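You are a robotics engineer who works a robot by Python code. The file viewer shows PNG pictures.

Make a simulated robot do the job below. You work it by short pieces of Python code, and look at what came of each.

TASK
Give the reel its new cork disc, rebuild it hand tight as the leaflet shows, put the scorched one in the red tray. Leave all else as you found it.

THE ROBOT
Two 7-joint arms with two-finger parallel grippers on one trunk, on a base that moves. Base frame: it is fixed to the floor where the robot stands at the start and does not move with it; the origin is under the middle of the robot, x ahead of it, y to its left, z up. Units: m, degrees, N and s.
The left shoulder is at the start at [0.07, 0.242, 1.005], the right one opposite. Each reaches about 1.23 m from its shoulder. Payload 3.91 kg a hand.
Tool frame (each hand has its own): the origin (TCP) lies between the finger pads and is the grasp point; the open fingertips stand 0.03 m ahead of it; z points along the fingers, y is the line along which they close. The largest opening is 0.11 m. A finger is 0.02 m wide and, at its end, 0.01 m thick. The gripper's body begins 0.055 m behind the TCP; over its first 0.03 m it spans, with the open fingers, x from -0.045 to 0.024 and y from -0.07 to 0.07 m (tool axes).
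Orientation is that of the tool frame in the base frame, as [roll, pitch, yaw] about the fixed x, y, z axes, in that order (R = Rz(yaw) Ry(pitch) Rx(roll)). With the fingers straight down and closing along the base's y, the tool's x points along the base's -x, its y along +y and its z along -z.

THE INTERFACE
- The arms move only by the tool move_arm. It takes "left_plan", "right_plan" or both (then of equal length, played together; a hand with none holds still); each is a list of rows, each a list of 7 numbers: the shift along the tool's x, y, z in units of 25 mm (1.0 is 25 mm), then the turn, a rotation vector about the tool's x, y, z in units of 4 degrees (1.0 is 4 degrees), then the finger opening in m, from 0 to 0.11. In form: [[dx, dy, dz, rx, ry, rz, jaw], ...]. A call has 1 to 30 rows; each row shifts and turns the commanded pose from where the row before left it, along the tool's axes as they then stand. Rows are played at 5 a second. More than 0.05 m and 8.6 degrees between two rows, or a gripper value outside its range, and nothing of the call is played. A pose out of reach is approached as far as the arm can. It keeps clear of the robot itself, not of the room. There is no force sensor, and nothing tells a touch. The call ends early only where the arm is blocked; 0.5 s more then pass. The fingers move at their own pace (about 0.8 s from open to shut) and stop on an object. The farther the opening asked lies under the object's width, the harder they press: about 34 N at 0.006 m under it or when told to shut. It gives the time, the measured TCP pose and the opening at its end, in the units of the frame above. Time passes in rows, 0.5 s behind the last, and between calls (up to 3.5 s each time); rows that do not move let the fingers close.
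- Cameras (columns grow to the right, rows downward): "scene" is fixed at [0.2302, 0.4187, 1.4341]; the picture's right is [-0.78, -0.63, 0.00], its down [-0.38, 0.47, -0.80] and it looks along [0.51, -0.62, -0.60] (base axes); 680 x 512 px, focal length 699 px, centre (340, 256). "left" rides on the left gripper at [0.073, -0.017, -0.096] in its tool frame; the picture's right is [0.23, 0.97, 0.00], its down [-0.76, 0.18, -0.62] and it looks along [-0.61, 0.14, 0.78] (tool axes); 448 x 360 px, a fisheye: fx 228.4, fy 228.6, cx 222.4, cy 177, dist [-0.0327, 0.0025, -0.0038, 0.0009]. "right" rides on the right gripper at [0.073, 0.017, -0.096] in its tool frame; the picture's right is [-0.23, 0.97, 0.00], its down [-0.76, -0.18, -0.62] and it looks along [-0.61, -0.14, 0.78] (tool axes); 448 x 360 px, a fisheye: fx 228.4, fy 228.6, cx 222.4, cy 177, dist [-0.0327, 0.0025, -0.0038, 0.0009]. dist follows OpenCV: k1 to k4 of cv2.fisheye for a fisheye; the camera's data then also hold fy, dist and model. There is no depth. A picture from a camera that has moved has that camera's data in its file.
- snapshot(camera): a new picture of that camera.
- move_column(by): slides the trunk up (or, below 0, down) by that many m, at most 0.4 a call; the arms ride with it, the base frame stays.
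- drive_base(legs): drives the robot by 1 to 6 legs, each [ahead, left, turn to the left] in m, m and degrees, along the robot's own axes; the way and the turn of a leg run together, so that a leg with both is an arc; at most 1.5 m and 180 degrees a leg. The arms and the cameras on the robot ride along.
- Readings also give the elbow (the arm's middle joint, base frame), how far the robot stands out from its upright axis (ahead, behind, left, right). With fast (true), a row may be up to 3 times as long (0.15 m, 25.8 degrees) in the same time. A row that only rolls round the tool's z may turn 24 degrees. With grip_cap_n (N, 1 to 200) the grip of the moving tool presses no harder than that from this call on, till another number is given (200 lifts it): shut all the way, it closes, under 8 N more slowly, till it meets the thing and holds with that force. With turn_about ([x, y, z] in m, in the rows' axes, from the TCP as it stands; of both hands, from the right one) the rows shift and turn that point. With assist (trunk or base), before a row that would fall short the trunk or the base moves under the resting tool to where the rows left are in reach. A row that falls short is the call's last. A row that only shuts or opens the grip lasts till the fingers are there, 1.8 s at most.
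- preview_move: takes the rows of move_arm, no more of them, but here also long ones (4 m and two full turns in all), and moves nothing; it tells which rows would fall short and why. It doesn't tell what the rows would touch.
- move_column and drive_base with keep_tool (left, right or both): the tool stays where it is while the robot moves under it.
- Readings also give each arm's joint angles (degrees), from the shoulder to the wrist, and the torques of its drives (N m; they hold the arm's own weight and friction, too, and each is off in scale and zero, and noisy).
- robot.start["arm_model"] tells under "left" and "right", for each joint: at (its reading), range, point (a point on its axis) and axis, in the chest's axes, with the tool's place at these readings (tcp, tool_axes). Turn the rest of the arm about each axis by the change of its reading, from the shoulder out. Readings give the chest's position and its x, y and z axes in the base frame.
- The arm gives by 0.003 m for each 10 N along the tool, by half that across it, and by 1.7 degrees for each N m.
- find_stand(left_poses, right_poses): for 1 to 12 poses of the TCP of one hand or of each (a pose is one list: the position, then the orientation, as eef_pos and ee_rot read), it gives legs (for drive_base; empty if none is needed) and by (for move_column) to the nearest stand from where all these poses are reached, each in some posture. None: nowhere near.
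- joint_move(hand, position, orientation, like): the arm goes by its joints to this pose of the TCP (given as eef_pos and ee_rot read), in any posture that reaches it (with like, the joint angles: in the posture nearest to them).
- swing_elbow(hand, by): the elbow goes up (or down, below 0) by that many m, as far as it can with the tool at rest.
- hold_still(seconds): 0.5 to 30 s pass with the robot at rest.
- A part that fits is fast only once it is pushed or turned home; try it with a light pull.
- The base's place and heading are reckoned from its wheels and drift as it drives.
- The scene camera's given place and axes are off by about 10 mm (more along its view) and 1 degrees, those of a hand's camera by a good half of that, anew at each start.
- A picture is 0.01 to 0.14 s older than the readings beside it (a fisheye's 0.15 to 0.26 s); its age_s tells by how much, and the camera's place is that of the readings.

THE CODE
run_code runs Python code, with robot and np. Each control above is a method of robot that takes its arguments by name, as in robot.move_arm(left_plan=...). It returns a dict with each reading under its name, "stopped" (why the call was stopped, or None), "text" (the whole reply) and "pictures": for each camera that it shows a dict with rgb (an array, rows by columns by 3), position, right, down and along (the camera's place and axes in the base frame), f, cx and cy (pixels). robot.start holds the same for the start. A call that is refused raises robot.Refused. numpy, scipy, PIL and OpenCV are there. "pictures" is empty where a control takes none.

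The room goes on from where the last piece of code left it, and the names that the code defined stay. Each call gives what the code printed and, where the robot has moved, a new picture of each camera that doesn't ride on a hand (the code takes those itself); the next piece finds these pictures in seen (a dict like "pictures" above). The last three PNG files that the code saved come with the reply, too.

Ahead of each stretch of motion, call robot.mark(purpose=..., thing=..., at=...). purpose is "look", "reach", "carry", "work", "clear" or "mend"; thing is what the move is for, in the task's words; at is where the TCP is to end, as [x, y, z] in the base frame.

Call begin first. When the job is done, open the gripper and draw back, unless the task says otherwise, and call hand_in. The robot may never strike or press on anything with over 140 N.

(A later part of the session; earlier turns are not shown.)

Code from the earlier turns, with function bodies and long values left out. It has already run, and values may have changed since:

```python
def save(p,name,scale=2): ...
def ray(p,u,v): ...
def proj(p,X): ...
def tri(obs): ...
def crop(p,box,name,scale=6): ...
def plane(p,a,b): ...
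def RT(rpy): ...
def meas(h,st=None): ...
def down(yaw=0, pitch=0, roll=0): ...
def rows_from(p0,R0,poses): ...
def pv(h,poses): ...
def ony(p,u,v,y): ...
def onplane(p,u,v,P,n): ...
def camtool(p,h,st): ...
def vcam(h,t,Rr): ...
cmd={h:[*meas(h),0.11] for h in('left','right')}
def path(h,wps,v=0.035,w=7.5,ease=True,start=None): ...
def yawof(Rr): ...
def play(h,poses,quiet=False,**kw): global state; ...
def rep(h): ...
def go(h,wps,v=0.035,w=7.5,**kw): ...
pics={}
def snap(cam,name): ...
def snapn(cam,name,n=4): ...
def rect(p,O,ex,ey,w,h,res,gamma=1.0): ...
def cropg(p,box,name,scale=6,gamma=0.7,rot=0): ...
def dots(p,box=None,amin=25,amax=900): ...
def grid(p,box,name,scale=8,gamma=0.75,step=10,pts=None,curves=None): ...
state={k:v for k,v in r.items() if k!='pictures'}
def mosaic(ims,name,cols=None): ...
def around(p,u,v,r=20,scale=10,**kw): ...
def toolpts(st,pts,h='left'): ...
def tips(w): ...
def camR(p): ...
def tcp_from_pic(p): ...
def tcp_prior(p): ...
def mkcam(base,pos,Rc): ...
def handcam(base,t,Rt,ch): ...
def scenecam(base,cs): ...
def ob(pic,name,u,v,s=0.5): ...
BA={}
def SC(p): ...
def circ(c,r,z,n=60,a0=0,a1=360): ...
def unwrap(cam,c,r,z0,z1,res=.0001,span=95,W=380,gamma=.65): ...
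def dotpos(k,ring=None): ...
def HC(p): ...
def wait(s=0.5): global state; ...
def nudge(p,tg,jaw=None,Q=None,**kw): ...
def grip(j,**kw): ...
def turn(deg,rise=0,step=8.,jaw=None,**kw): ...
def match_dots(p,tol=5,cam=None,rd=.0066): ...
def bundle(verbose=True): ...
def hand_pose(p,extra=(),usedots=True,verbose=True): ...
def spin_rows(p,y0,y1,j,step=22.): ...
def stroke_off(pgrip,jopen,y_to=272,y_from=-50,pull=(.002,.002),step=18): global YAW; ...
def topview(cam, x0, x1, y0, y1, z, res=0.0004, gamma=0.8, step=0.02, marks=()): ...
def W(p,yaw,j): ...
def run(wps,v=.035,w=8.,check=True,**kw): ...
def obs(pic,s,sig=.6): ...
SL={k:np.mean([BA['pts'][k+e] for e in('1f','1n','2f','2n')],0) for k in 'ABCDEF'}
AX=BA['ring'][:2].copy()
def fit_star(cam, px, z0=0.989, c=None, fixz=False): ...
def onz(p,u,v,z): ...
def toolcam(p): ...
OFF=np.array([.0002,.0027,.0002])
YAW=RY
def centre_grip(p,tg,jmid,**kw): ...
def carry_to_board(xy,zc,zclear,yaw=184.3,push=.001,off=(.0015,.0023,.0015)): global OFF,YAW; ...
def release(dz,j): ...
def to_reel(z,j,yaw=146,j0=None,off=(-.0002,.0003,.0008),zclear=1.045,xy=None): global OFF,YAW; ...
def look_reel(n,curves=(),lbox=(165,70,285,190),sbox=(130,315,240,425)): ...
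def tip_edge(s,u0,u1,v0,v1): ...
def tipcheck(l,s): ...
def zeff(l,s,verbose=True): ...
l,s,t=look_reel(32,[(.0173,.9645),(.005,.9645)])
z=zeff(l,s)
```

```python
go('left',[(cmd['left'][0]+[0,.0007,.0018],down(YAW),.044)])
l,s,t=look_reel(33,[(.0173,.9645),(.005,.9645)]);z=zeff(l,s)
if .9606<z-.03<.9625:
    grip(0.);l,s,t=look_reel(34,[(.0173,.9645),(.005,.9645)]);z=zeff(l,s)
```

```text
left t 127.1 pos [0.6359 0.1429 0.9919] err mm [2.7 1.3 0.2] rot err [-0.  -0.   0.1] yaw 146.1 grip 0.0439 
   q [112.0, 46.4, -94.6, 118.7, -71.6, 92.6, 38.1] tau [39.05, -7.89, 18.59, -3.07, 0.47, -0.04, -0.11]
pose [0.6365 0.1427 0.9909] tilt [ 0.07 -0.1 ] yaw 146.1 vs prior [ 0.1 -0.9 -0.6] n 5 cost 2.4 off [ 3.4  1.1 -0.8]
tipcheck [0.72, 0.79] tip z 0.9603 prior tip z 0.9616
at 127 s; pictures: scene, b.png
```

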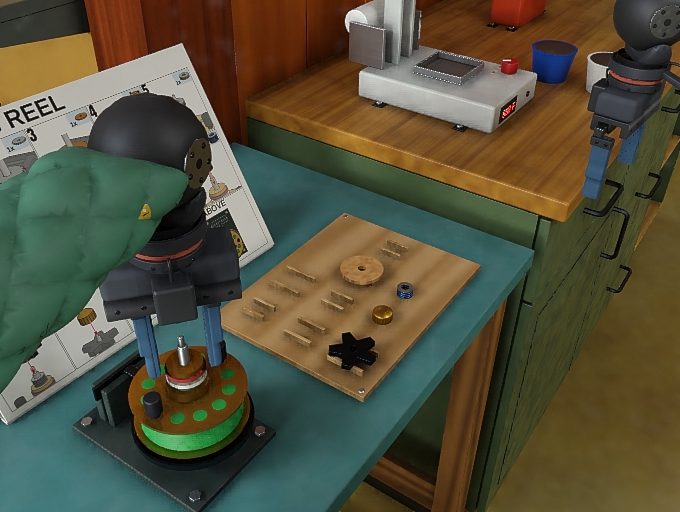

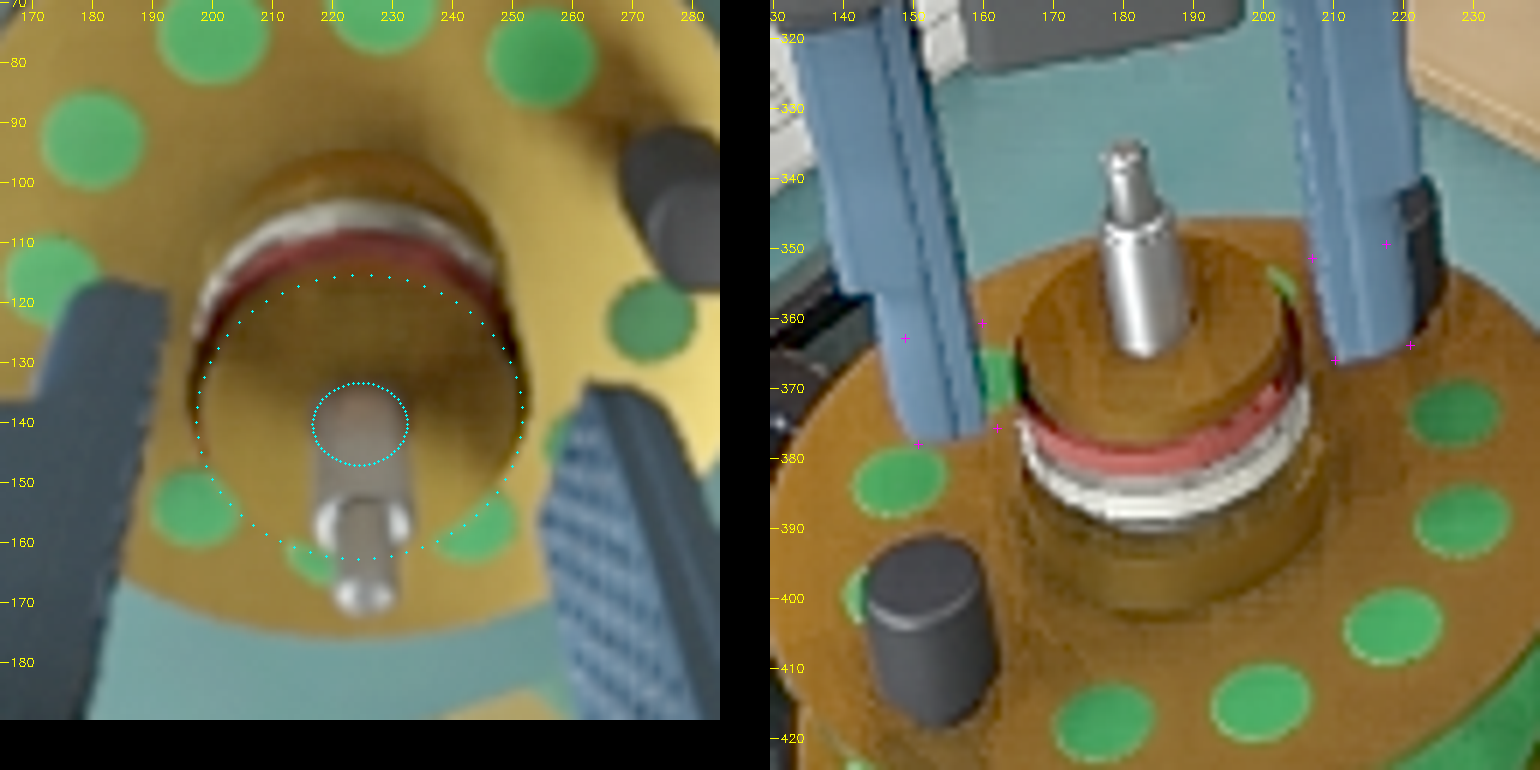

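```python
c=cmd['left'][0]+[0,0,.0005]
play('left',[(c,down(YAW),.043),(c,down(YAW),0.)])
l,s,t=look_reel(34,[(.0173,.9645),(.005,.9645)]);z=zeff(l,s)
```

```text
left t 128.1 pos [0.6364 0.1431 0.9923] err mm [3.2 1.5 0.1] rot err [-0.19 -0.11 -0.  ] yaw 146.0 grip 0.0313 
   q [112.0, 46.5, -94.5, 118.6, -71.6, 92.5, 38.0] tau [38.61, -8.12, 17.2, -3.5, 0.49, 0.12, -0.12]
pose [0.6368 0.1436 0.992 ] tilt [ 0.11 -0.17] yaw 146.0 vs prior [ 0.2 -0.5  0.1] n 5 cost 0.3 off [ 3.6  2.  -0.3]
tipcheck [0.82, 0.72] tip z 0.9613 prior tip z 0.9619
at 128 s; pictures: scene, b.png
```

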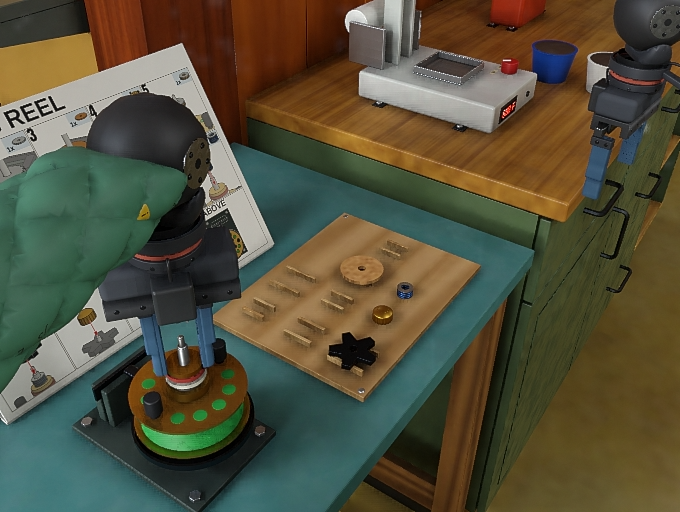

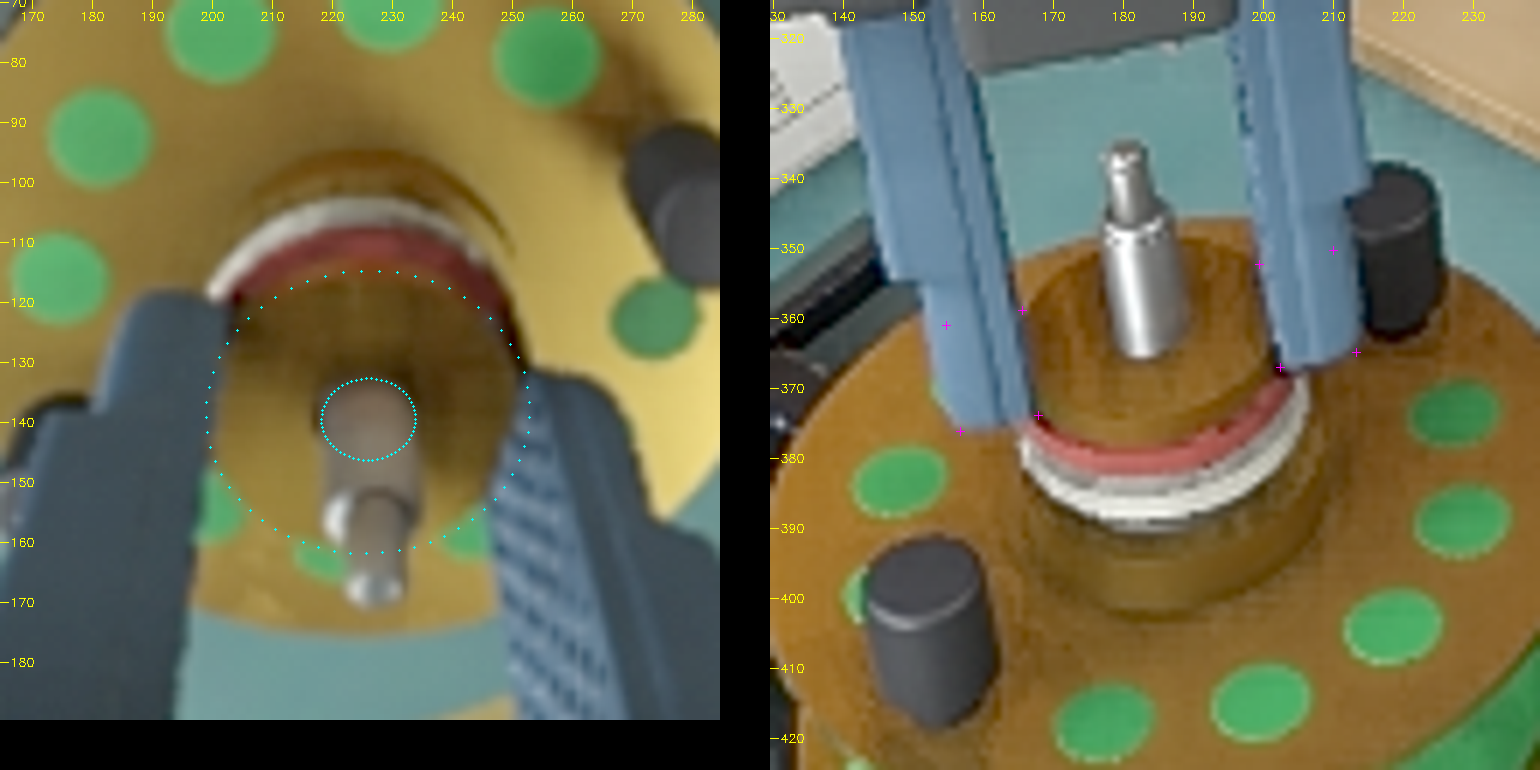

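```python
def carry_to_board(xy,zc,zclear,yaw=184.3,push=.001,off=(.0035,.001,.0025),vlift=.009):
    global OFF,YAW
    c=cmd['left'][0];y0=YAW;OFF=np.array(off)
    mid=np.array([.7*AX[0]+.3*xy[0],.7*AX[1]+.3*xy[1]]);mid2=np.array([.1*AX[0]+.9*xy[0],.12*AX[1]+.88*xy[1]])
    r=run([(np.r_[c[:2],zclear],down(y0),0.),W([*mid,zclear+.005],y0+(yaw-y0)*.3,0.),W([*mid2,.95],y0+(yaw-y0)*.85,0.),W([*xy,zc+.02],yaw,0.),W([*xy,zc-push],yaw,0.)],v=[vlift,.035,.035,.03,.009]);YAW=yaw
    return r
def look_board(n,sbox=None):
    l=snapn('left','l%s'%n,3);s=snapn('scene','s%s'%n,4);t,Rt=hand_pose(l,usedots=False)
    ribs=[proj(HC(l),np.r_[BA['pts'][k+e][:2],.8548]) for k in 'ABCDEF' for e in('1f','1n','2f','2n')]
    q=proj(SC(s),t+[0,0,-.03]).astype(int)
    mosaic([grid(l,(90,10,360,200),None,4,.8,pts=ribs,step=20),grid(s,(q[0]-40,q[1]-45,q[0]+40,q[1]+35),None,6,.8)],'a.png')
    return l,s,t
robot.mark(purpose='carry',thing='gold washer',at=[*SL['C'][:2],.886])
carry_to_board(SL['C'][:2],.8863,1.04)
l,s,t=look_board(35);print(state['left_elbow'])
grid(s,(150,325,220,400),'b.png',10,.6,step=5);
```

```text
left t 131.7 pos [ 0.7326 -0.0458  0.8865] err mm [2.9 0.4 3.7] rot err [ 0.05 -0.6   0.1 ] yaw -175.6 grip 0.0306 
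   q [106.5, 23.8, -102.1, 101.4, -77.0, 81.6, 79.6] tau [40.07, -3.73, 13.22, 0.9, 1.26, 0.27, -0.13]
pose [ 0.7328 -0.0459  0.8867] tilt [0.61 0.01] yaw -175.6 vs prior [0. 0. 0.] n 0 cost 0.0 off [3.1 0.3 3.9]
[0.5586, 0.427, 1.1442]
at 132 s; pictures: scene, b.png
```

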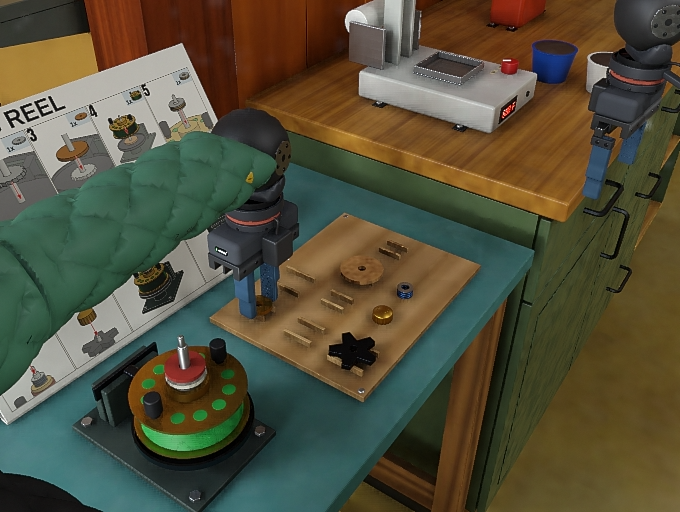

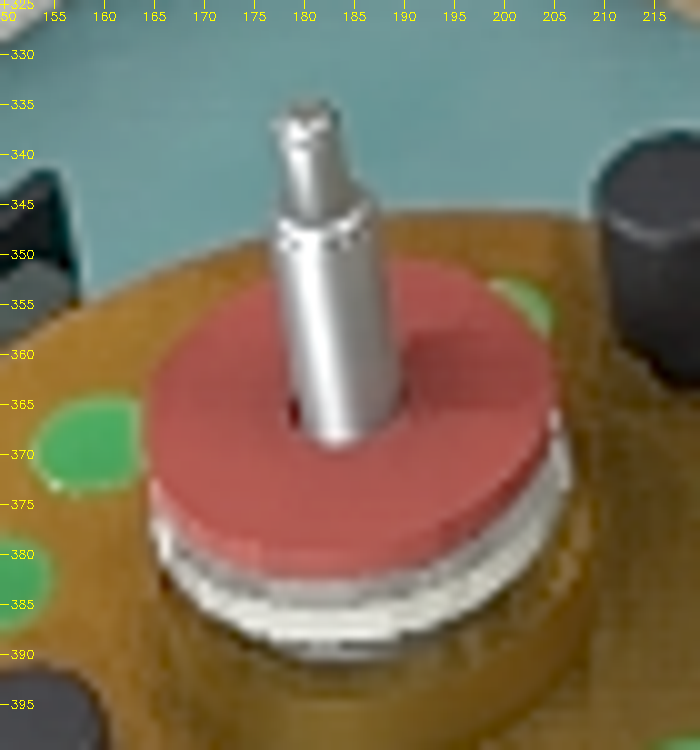

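View /workdir/runs/start0/a.png

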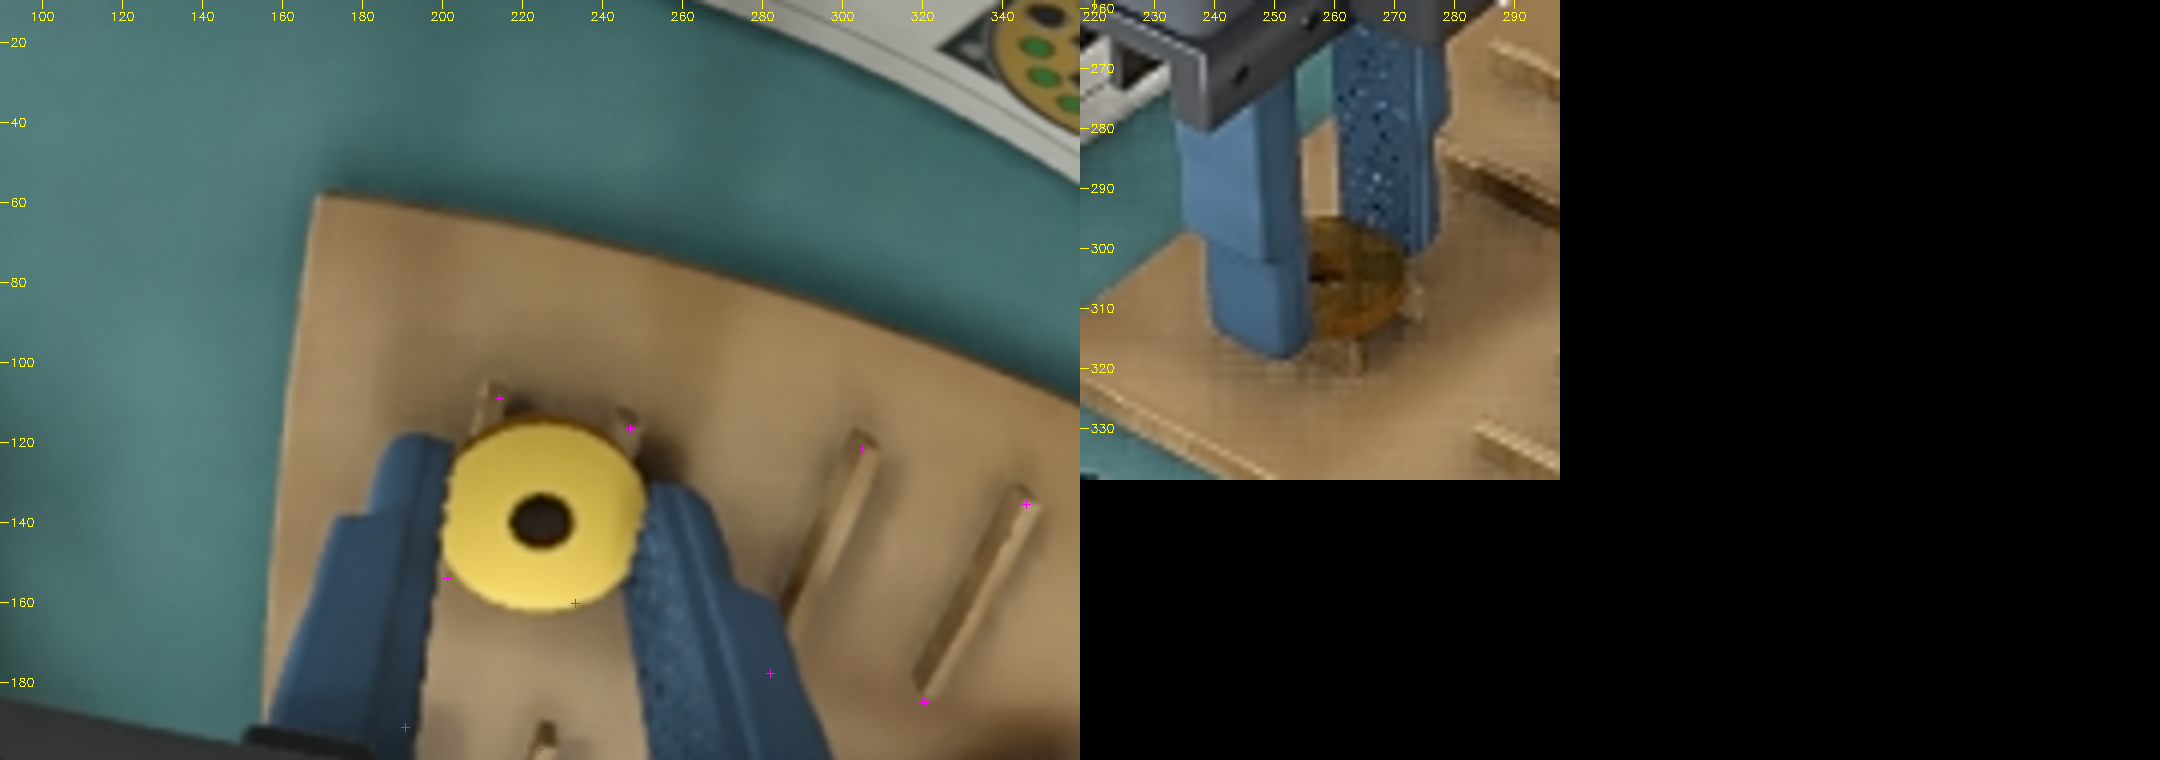

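```python
def look_board(n,sbox=None):
    l=snapn('left','l%s'%n,3);s=snapn('scene','s%s'%n,4);t,Rt=hand_pose(l,usedots=False)
    ribs=[proj(HC(l),np.r_[BA['pts'][k+e][:2],.8548]) for k in 'ABCDEF' for e in('1f','1n','2f','2n')]
    q=proj(SC(s),t+[0,0,-.03]).astype(int)
    mosaic([grid(l,(125,30,325,200),None,4,.8,pts=ribs,step=20),grid(s,(q[0]-45,q[1]-45,q[0]+45,q[1]+40),None,8,.8)],'a.png')
    return l,s,t
def let_go(dz,j):
    c=cmd['left'][0]+[0,0,dz]
    return play('left',[(c,down(YAW),j)],quiet=True)
let_go(.001,.045);l36=snapn('left','l36',2)
robot.mark(purpose='reach',thing='red washer',at=[*AX,.9865])
to_reel(.9865,.052,off=(.0034,.0015,.0012))
l,s,t=look_reel(37,[(.0194,.960),(.005,.960)]);z=zeff(l,s)
```

```text
left t 135.8 pos [0.6352 0.1427 0.9839] err mm [ 1.8  1.3 -1.4] rot err [ 0.  -0.   0.3] yaw 146.3 grip 0.0515 
   q [111.0, 46.5, -94.4, 119.2, -72.4, 92.3, 38.6] tau [39.82, -8.17, 18.94, -3.2, 0.35, -0.09, 0.0]
pose [0.6344 0.1434 0.9862] tilt [ 0.07 -0.03] yaw 146.4 vs prior [-0.4 -0.1  2.2] n 5 cost 6.0 off [1.  2.  0.9]
tipcheck [1.22, 1.18] tip z 0.955 prior tip z 0.954
at 136 s; pictures: scene, b.png
```

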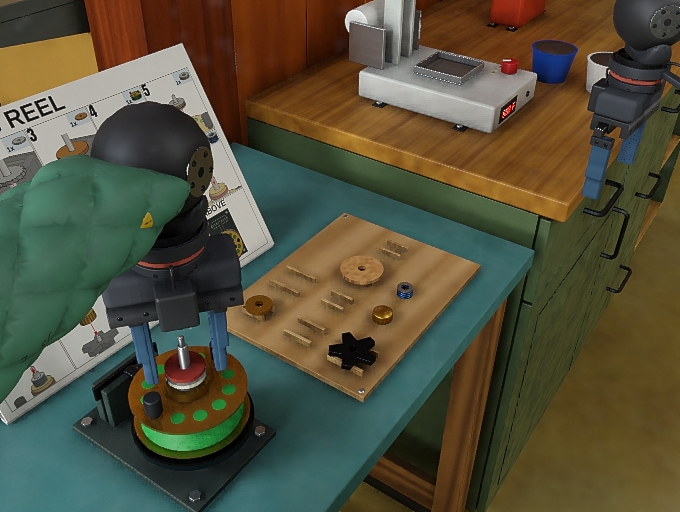

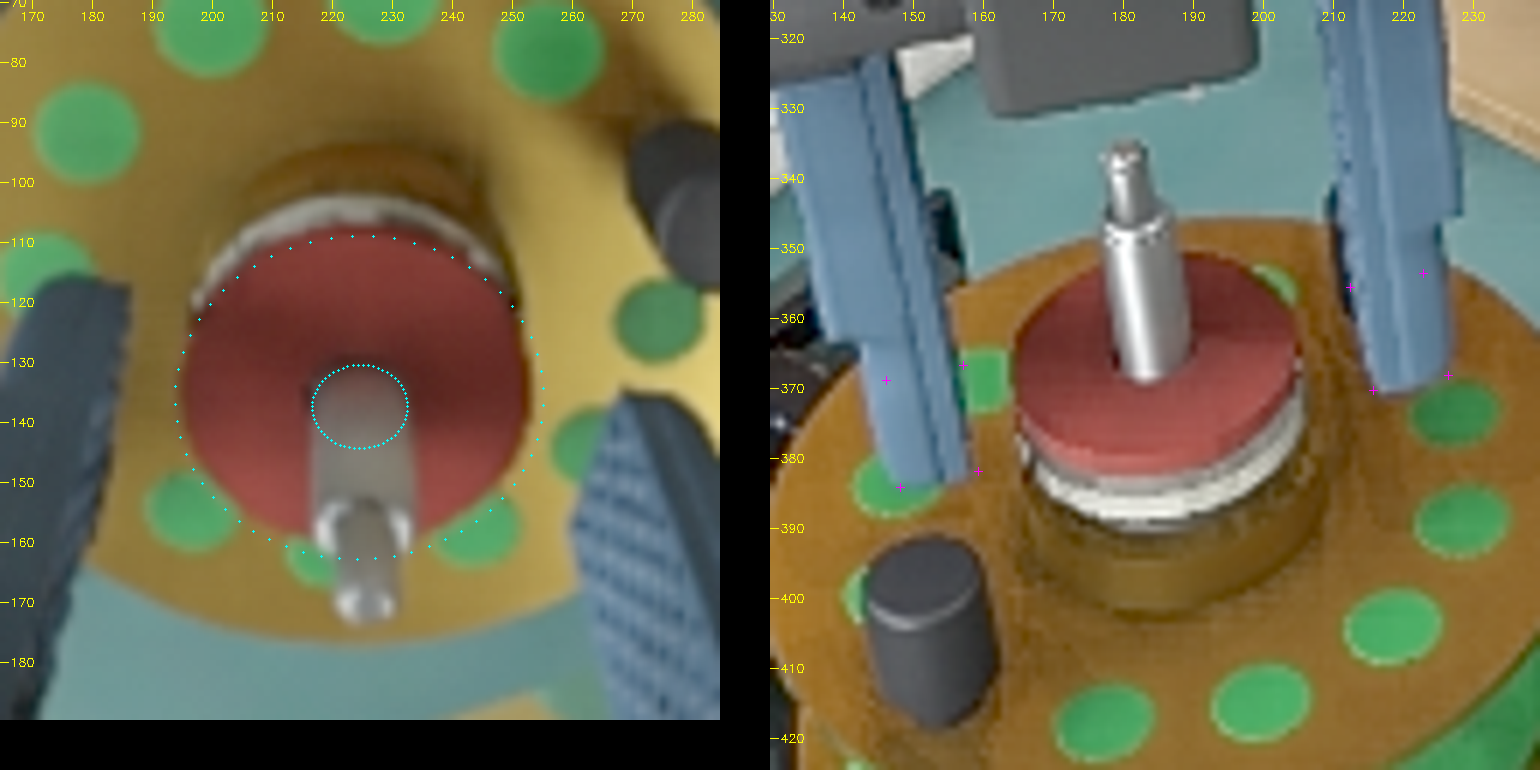

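```python
def settle(ps,n=2): return ps+[ps[-1]]*n
def run(wps,v=.035,w=8.,check=True,rest=2,**kw):
    ps=settle(path('left',wps,v,w),rest)
    if check:
        t=robot.preview_move(left_plan=rows_from(cmd['left'][0],cmd['left'][1],ps[:30]))['text']
        if 'every row' not in t: print('PREVIEW',t);raise RuntimeError(t)
    return play('left',ps,**kw)
c=cmd['left'][0]+[.002,-.0005,.0022]
play('left',[(c,down(YAW),.046),(c,down(YAW),.044),(c,down(YAW),0.)])
l,s,t=look_reel(38,[(.0187,.960),(.005,.960)]);z=zeff(l,s)
```

```text
left t 137.2 pos [0.6369 0.1432 0.9863] err mm [ 1.5  2.3 -1.2] rot err [-0.19 -0.11  0.1 ] yaw 146.1 grip 0.0353 
   q [111.0, 46.5, -94.2, 118.9, -72.5, 92.3, 38.4] tau [38.76, -8.65, 17.98, -4.15, 0.46, -0.01, 0.0]
pose [0.6373 0.1429 0.9863] tilt [ 0.19 -0.23] yaw 146.1 vs prior [ 0.3 -0.1  0. ] n 4 cost 0.2 off [ 1.9  2.  -1.2]
tipcheck [0.85, 0.77] tip z 0.9556 prior tip z 0.9562
at 137 s; pictures: scene, b.png
```

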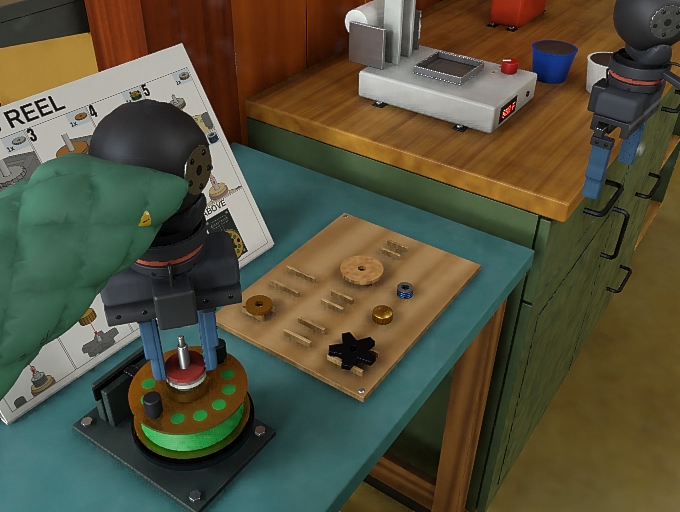

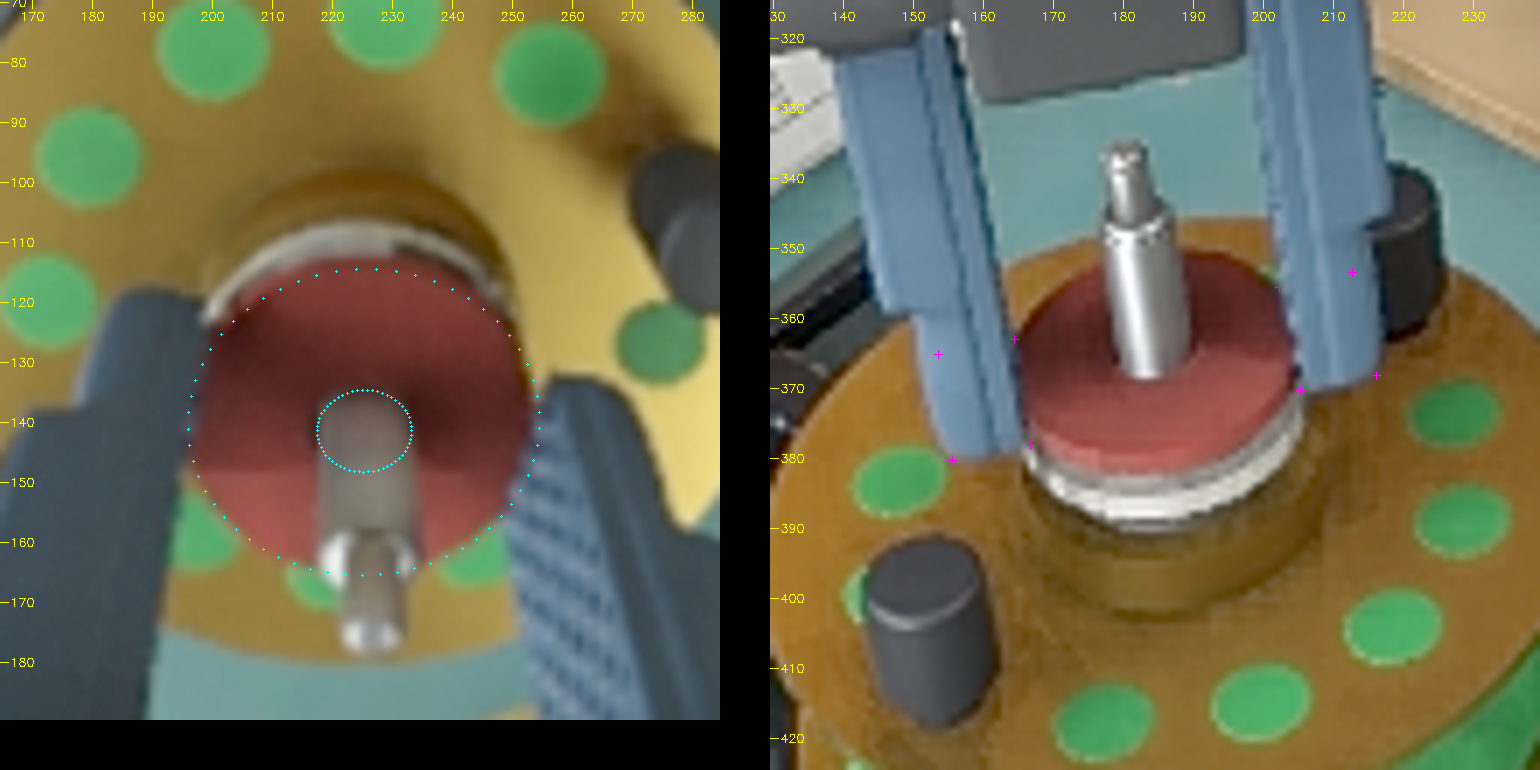

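```python
robot.mark(purpose='carry',thing='red washer',at=[*SL['B'][:2],.885])
carry_to_board(SL['B'][:2],.8851,1.04,off=(.0025,.001,.001))
l,s,t=look_board(39)
grid(s,(150,325,220,400),'b.png',10,.6,step=5);
```

```text
left t 141.1 pos [ 0.6602 -0.0486  0.8849] err mm [1.5 2.5 1.8] rot err [ 0.1   0.01 -0.1 ] yaw -175.8 grip 0.0351 
   q [107.9, 25.0, -102.1, 110.5, -76.5, 80.4, 86.9] tau [41.87, -3.24, 15.94, -2.32, 0.35, -0.17, -0.07]
pose [ 0.6597 -0.0489  0.8851] tilt [-0.01  0.09] yaw -175.7 vs prior [0. 0. 0.] n 0 cost 0.0 off [1.  2.1 2. ]
at 141 s; pictures: scene, a.png, b.png
```

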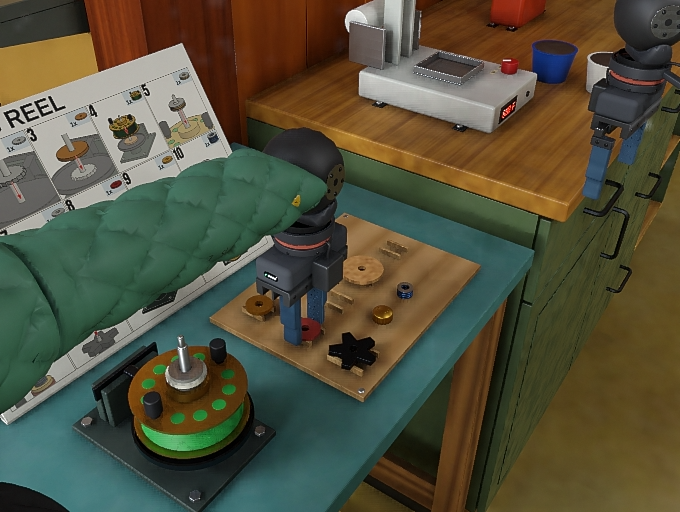

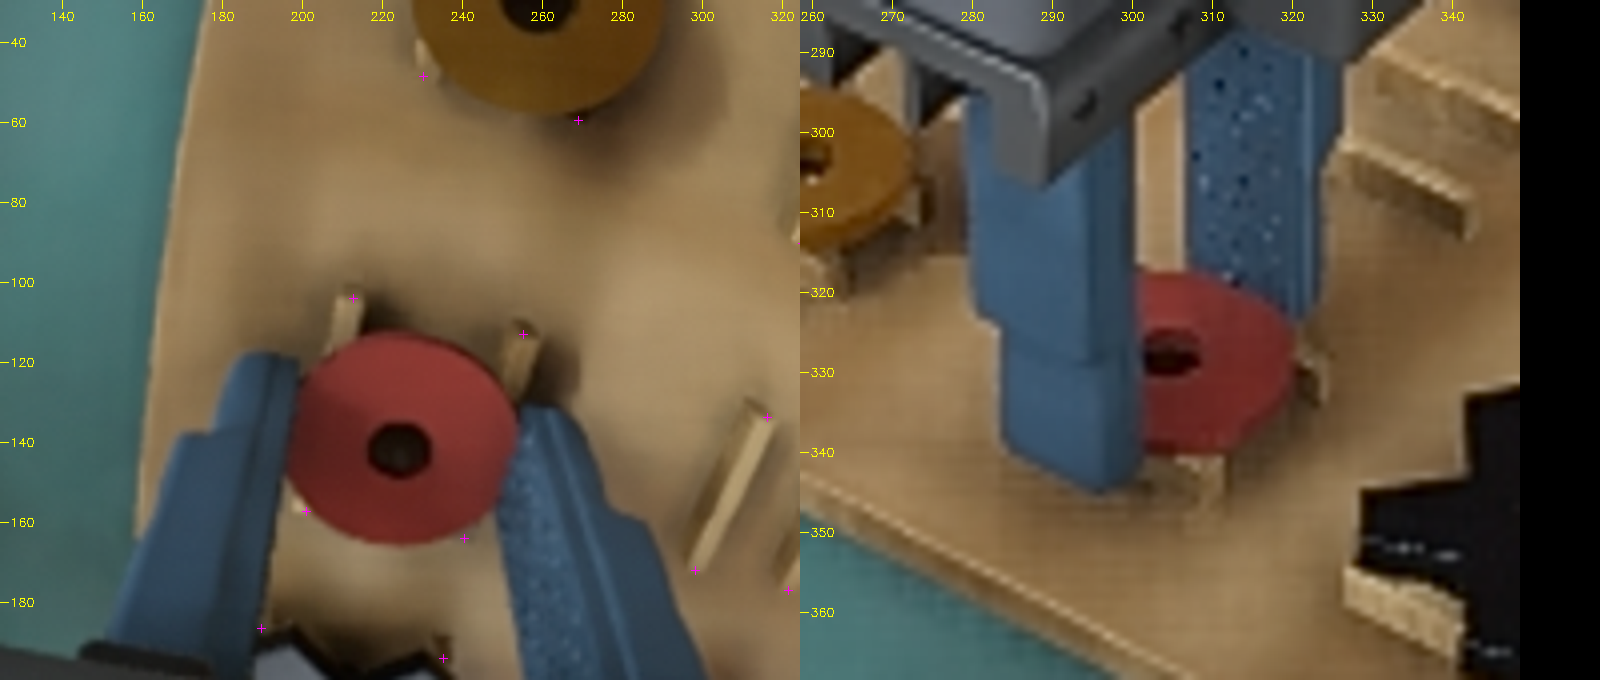

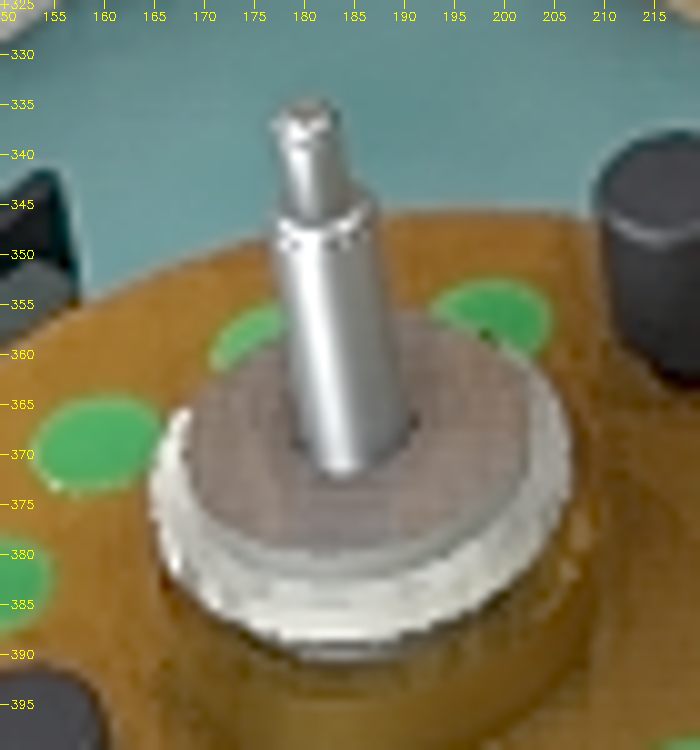

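```python
sc=SC(s)
mosaic([unwrap(sc,AX,r,.935,.97,res=.00005) for r in(.015,.016,.019)],'c.png')
let_go(0,.048);l40=snapn('left','l40',2)
robot.mark(purpose='reach',thing='steel washer',at=[*AX,.983])
to_reel(.9835,.048,off=(.0018,.0018,-.0005))
l,s,t=look_reel(41,[(.016,.956),(.005,.956)]);z=zeff(l,s)
```

```text
left t 145.6 pos [0.6382 0.1425 0.9833] err mm [ 3.2  1.4 -0.7] rot err [ 0.03 -0.14  0.  ] yaw 146.0 grip 0.0481 
   q [110.8, 46.4, -94.3, 118.7, -72.6, 92.3, 38.3] tau [38.83, -8.43, 18.4, -3.67, 0.4, -0.1, -0.15]
pose [0.6385 0.1426 0.9834] tilt [ 0.14 -0.  ] yaw 146.1 vs prior [-0.1 -0.5 -0. ] n 5 cost 0.3 off [ 3.5  1.5 -0.6]
tipcheck [0.74, 0.38] tip z 0.953 prior tip z 0.9534
at 146 s; pictures: scene, c.png, b.png
```

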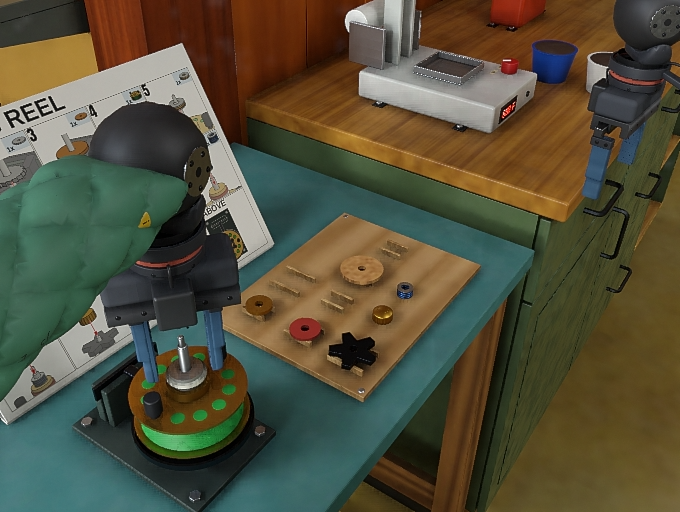

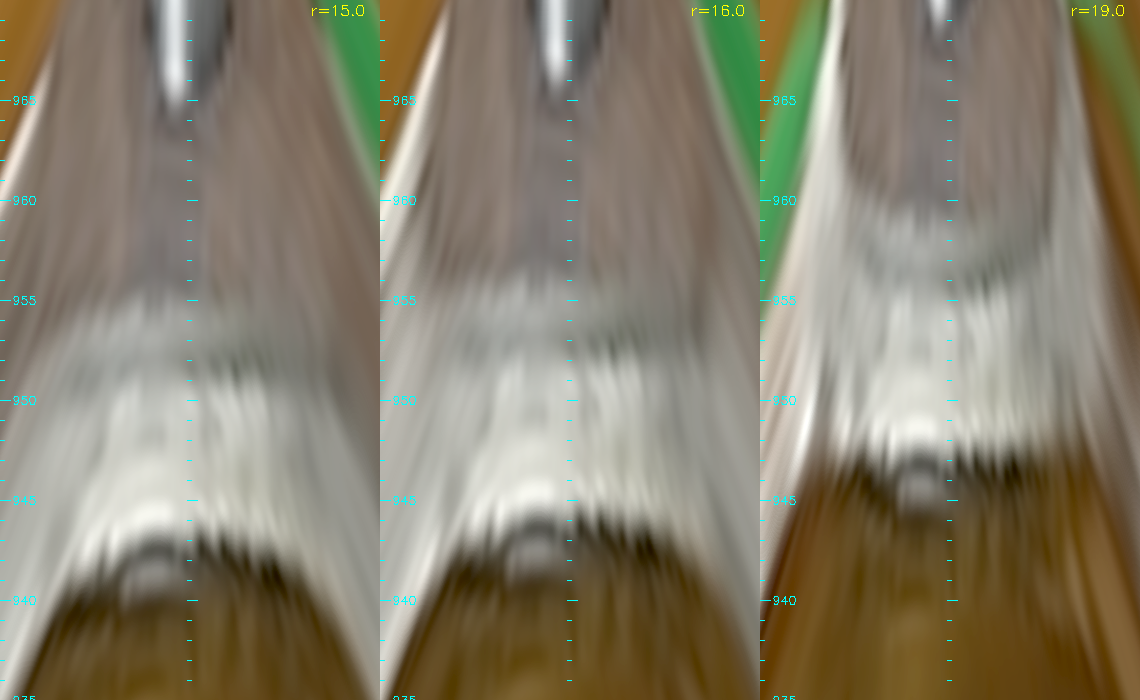

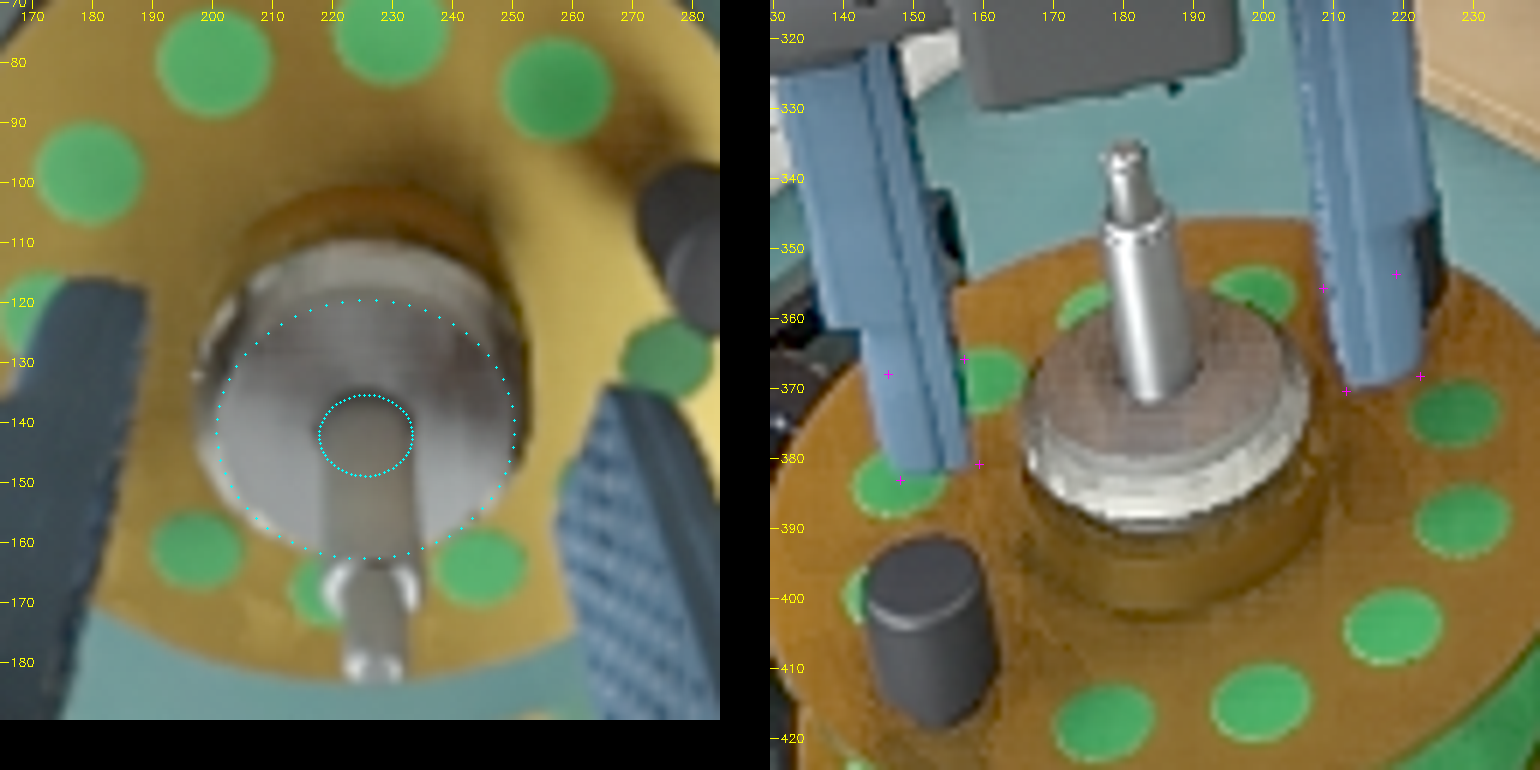

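```python
def cgrip(d,j1,j2=None):
    c=cmd['left'][0]+d
    return play('left',[(c,down(YAW),j1),(c,down(YAW),j2 or j1),(c,down(YAW),0.)])
cgrip([-.0016,.0003,-.0001],.044,.042)
l,s,t=look_reel(42,[(.016,.956),(.005,.956)]);z=zeff(l,s)
```

```text
left t 147.0 pos [0.6362 0.1432 0.9836] err mm [ 2.8  1.8 -0.3] rot err [0.19 0.11 0.2 ] yaw 146.2 grip 0.0292 
   q [110.8, 46.4, -94.3, 118.9, -72.5, 92.5, 38.5] tau [38.21, -7.7, 17.93, -3.56, 0.41, -0.16, -0.09]
pose [0.6371 0.1429 0.983 ] tilt [-0.08  0.16] yaw 146.1 vs prior [ 0.4 -1.1 -0.2] n 5 cost 1.2 off [ 3.7  1.5 -0.9]
tipcheck [1.0, 0.97] tip z 0.9521 prior tip z 0.9533
at 147 s; pictures: scene, b.png
```

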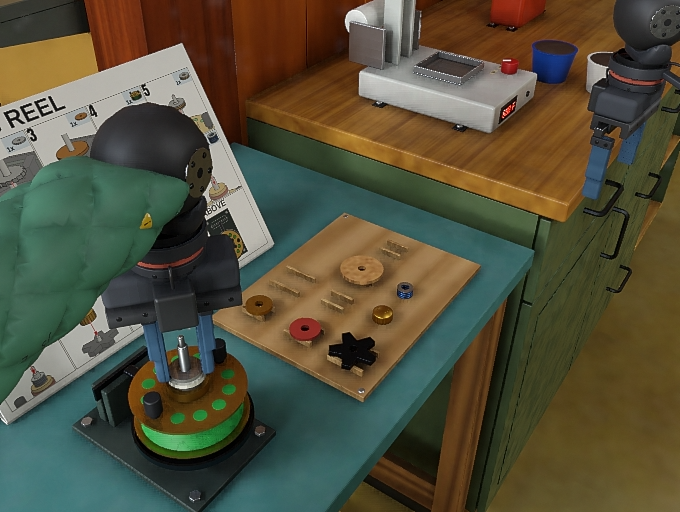

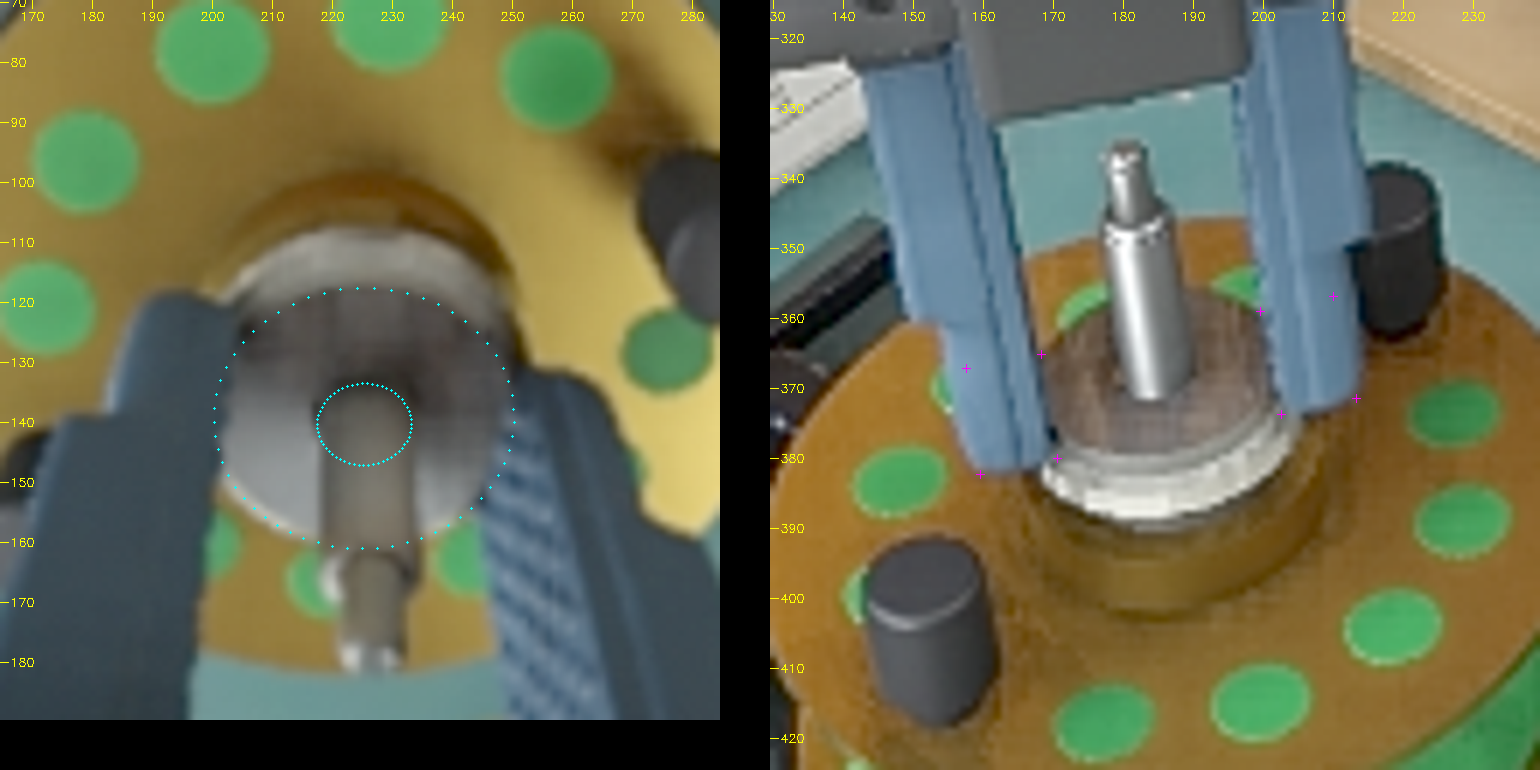

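```python
robot.mark(purpose='carry',thing='steel washer',at=[*SL['E'][:2],.886])
carry_to_board(SL['E'][:2],.8858,1.04,off=(.003,.0015,.0013))
l,s,t=look_board(43)
grid(s,(150,325,220,400),'b.png',10,.6,step=5);
```

```text
left t 151.3 pos [ 0.6655 -0.1204  0.887 ] err mm [2.  0.9 3.5] rot err [ 0.09  0.11 -0.1 ] yaw -175.8 grip 0.0287 
   q [107.8, 17.5, -101.7, 104.8, -75.2, 79.7, 88.5] tau [42.98, -0.98, 16.09, -2.38, 0.49, 0.07, -0.09]
pose [ 0.6663 -0.1205  0.8864] tilt [-0.1  0.1] yaw -175.7 vs prior [0. 0. 0.] n 0 cost 0.0 off [2.8 0.8 2.9]
at 151 s; pictures: scene, a.png, b.png
```

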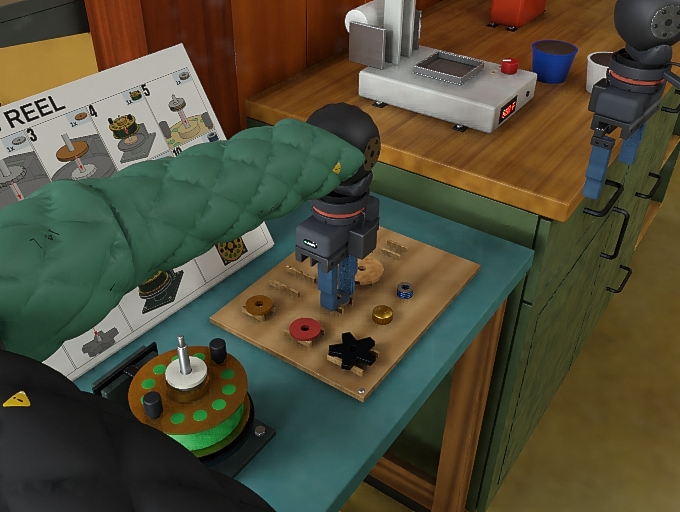

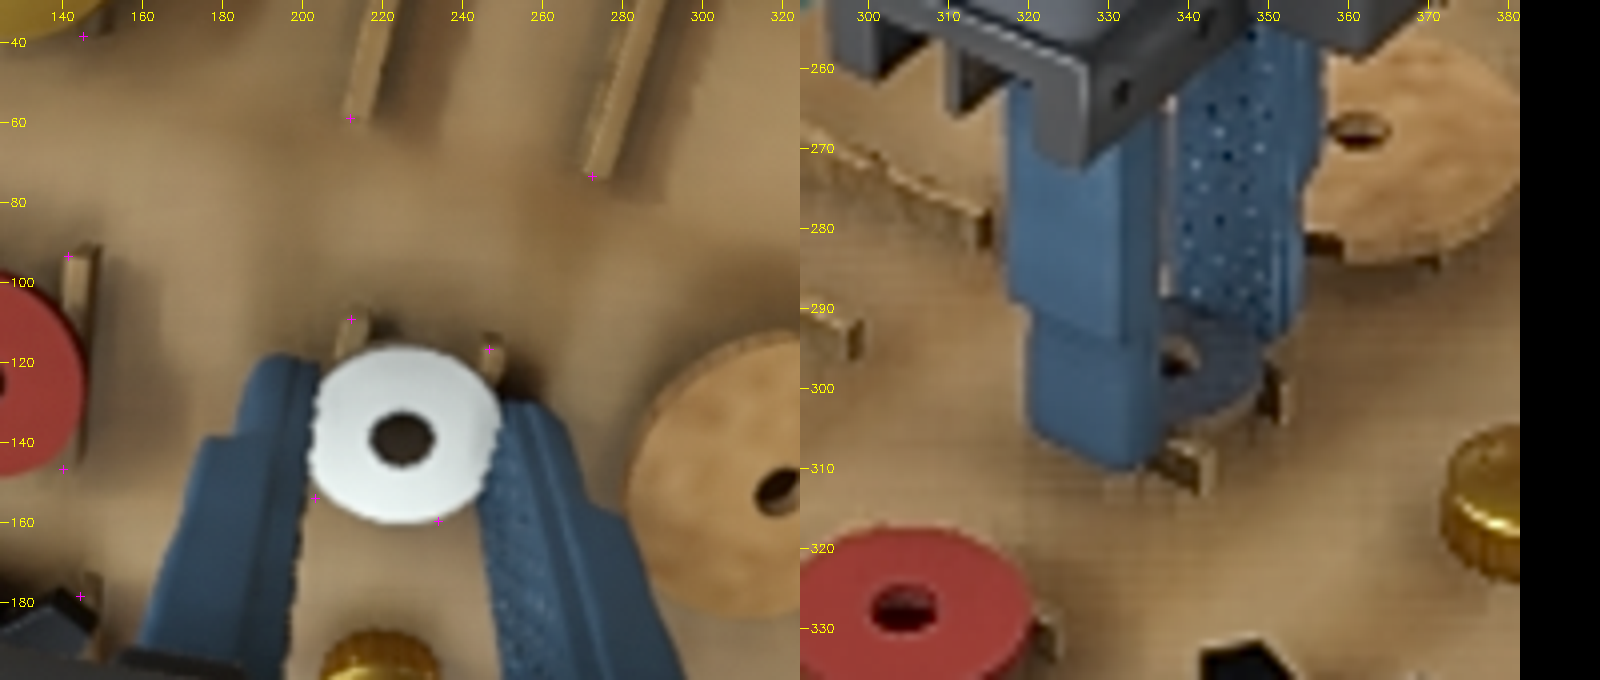

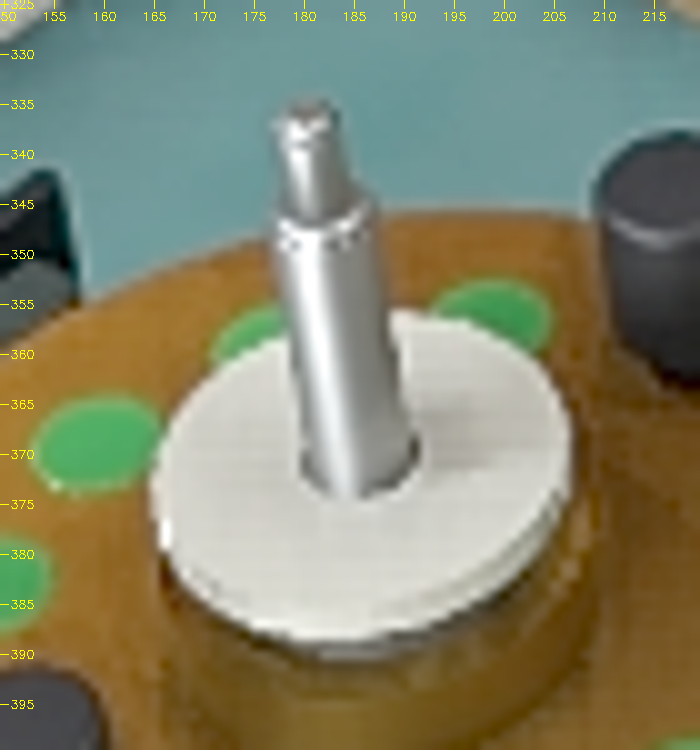

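```python
release(-.0012,.042);l44=snapn('left','l44',2)
robot.mark(purpose='reach',thing='white washer',at=[*AX,.977])
to_reel(.977,.051,off=(.0032,.0015,-.0005))
l,s,t=look_reel(45,[(.019,.952),(.005,.952)]);z=zeff(l,s)
```

```text
left t 152.5 pos [ 0.6655 -0.1212  0.8823] err mm [ 2.   0.1 -0. ] rot err [-0.29 -0.12 -0.  ] yaw -175.7 grip 0.0419 
   q [107.6, 17.6, -101.8, 105.1, -75.7, 79.3, 88.7] tau [47.34, 0.14, 19.42, -2.89, 0.41, -0.11, -0.08]
left t 156.5 pos [0.6365 0.1429 0.9774] err mm [ 2.9  1.5 -0.1] rot err [-0.22  0.03  0.3 ] yaw 146.3 grip 0.0507 
   q [109.9, 46.5, -93.9, 119.2, -73.2, 92.2, 38.8] tau [39.61, -8.25, 18.43, -2.93, 0.53, -0.03, -0.05]
pose [0.6375 0.1424 0.9769] tilt [ 0.04 -0.21] yaw 146.3 vs prior [ 1.  -0.1 -0.1] n 5 cost 1.1 off [ 3.9  1.  -0.6]
tipcheck [0.03, 0.65] tip z 0.9468 prior tip z 0.947
at 157 s; pictures: scene, b.png
```

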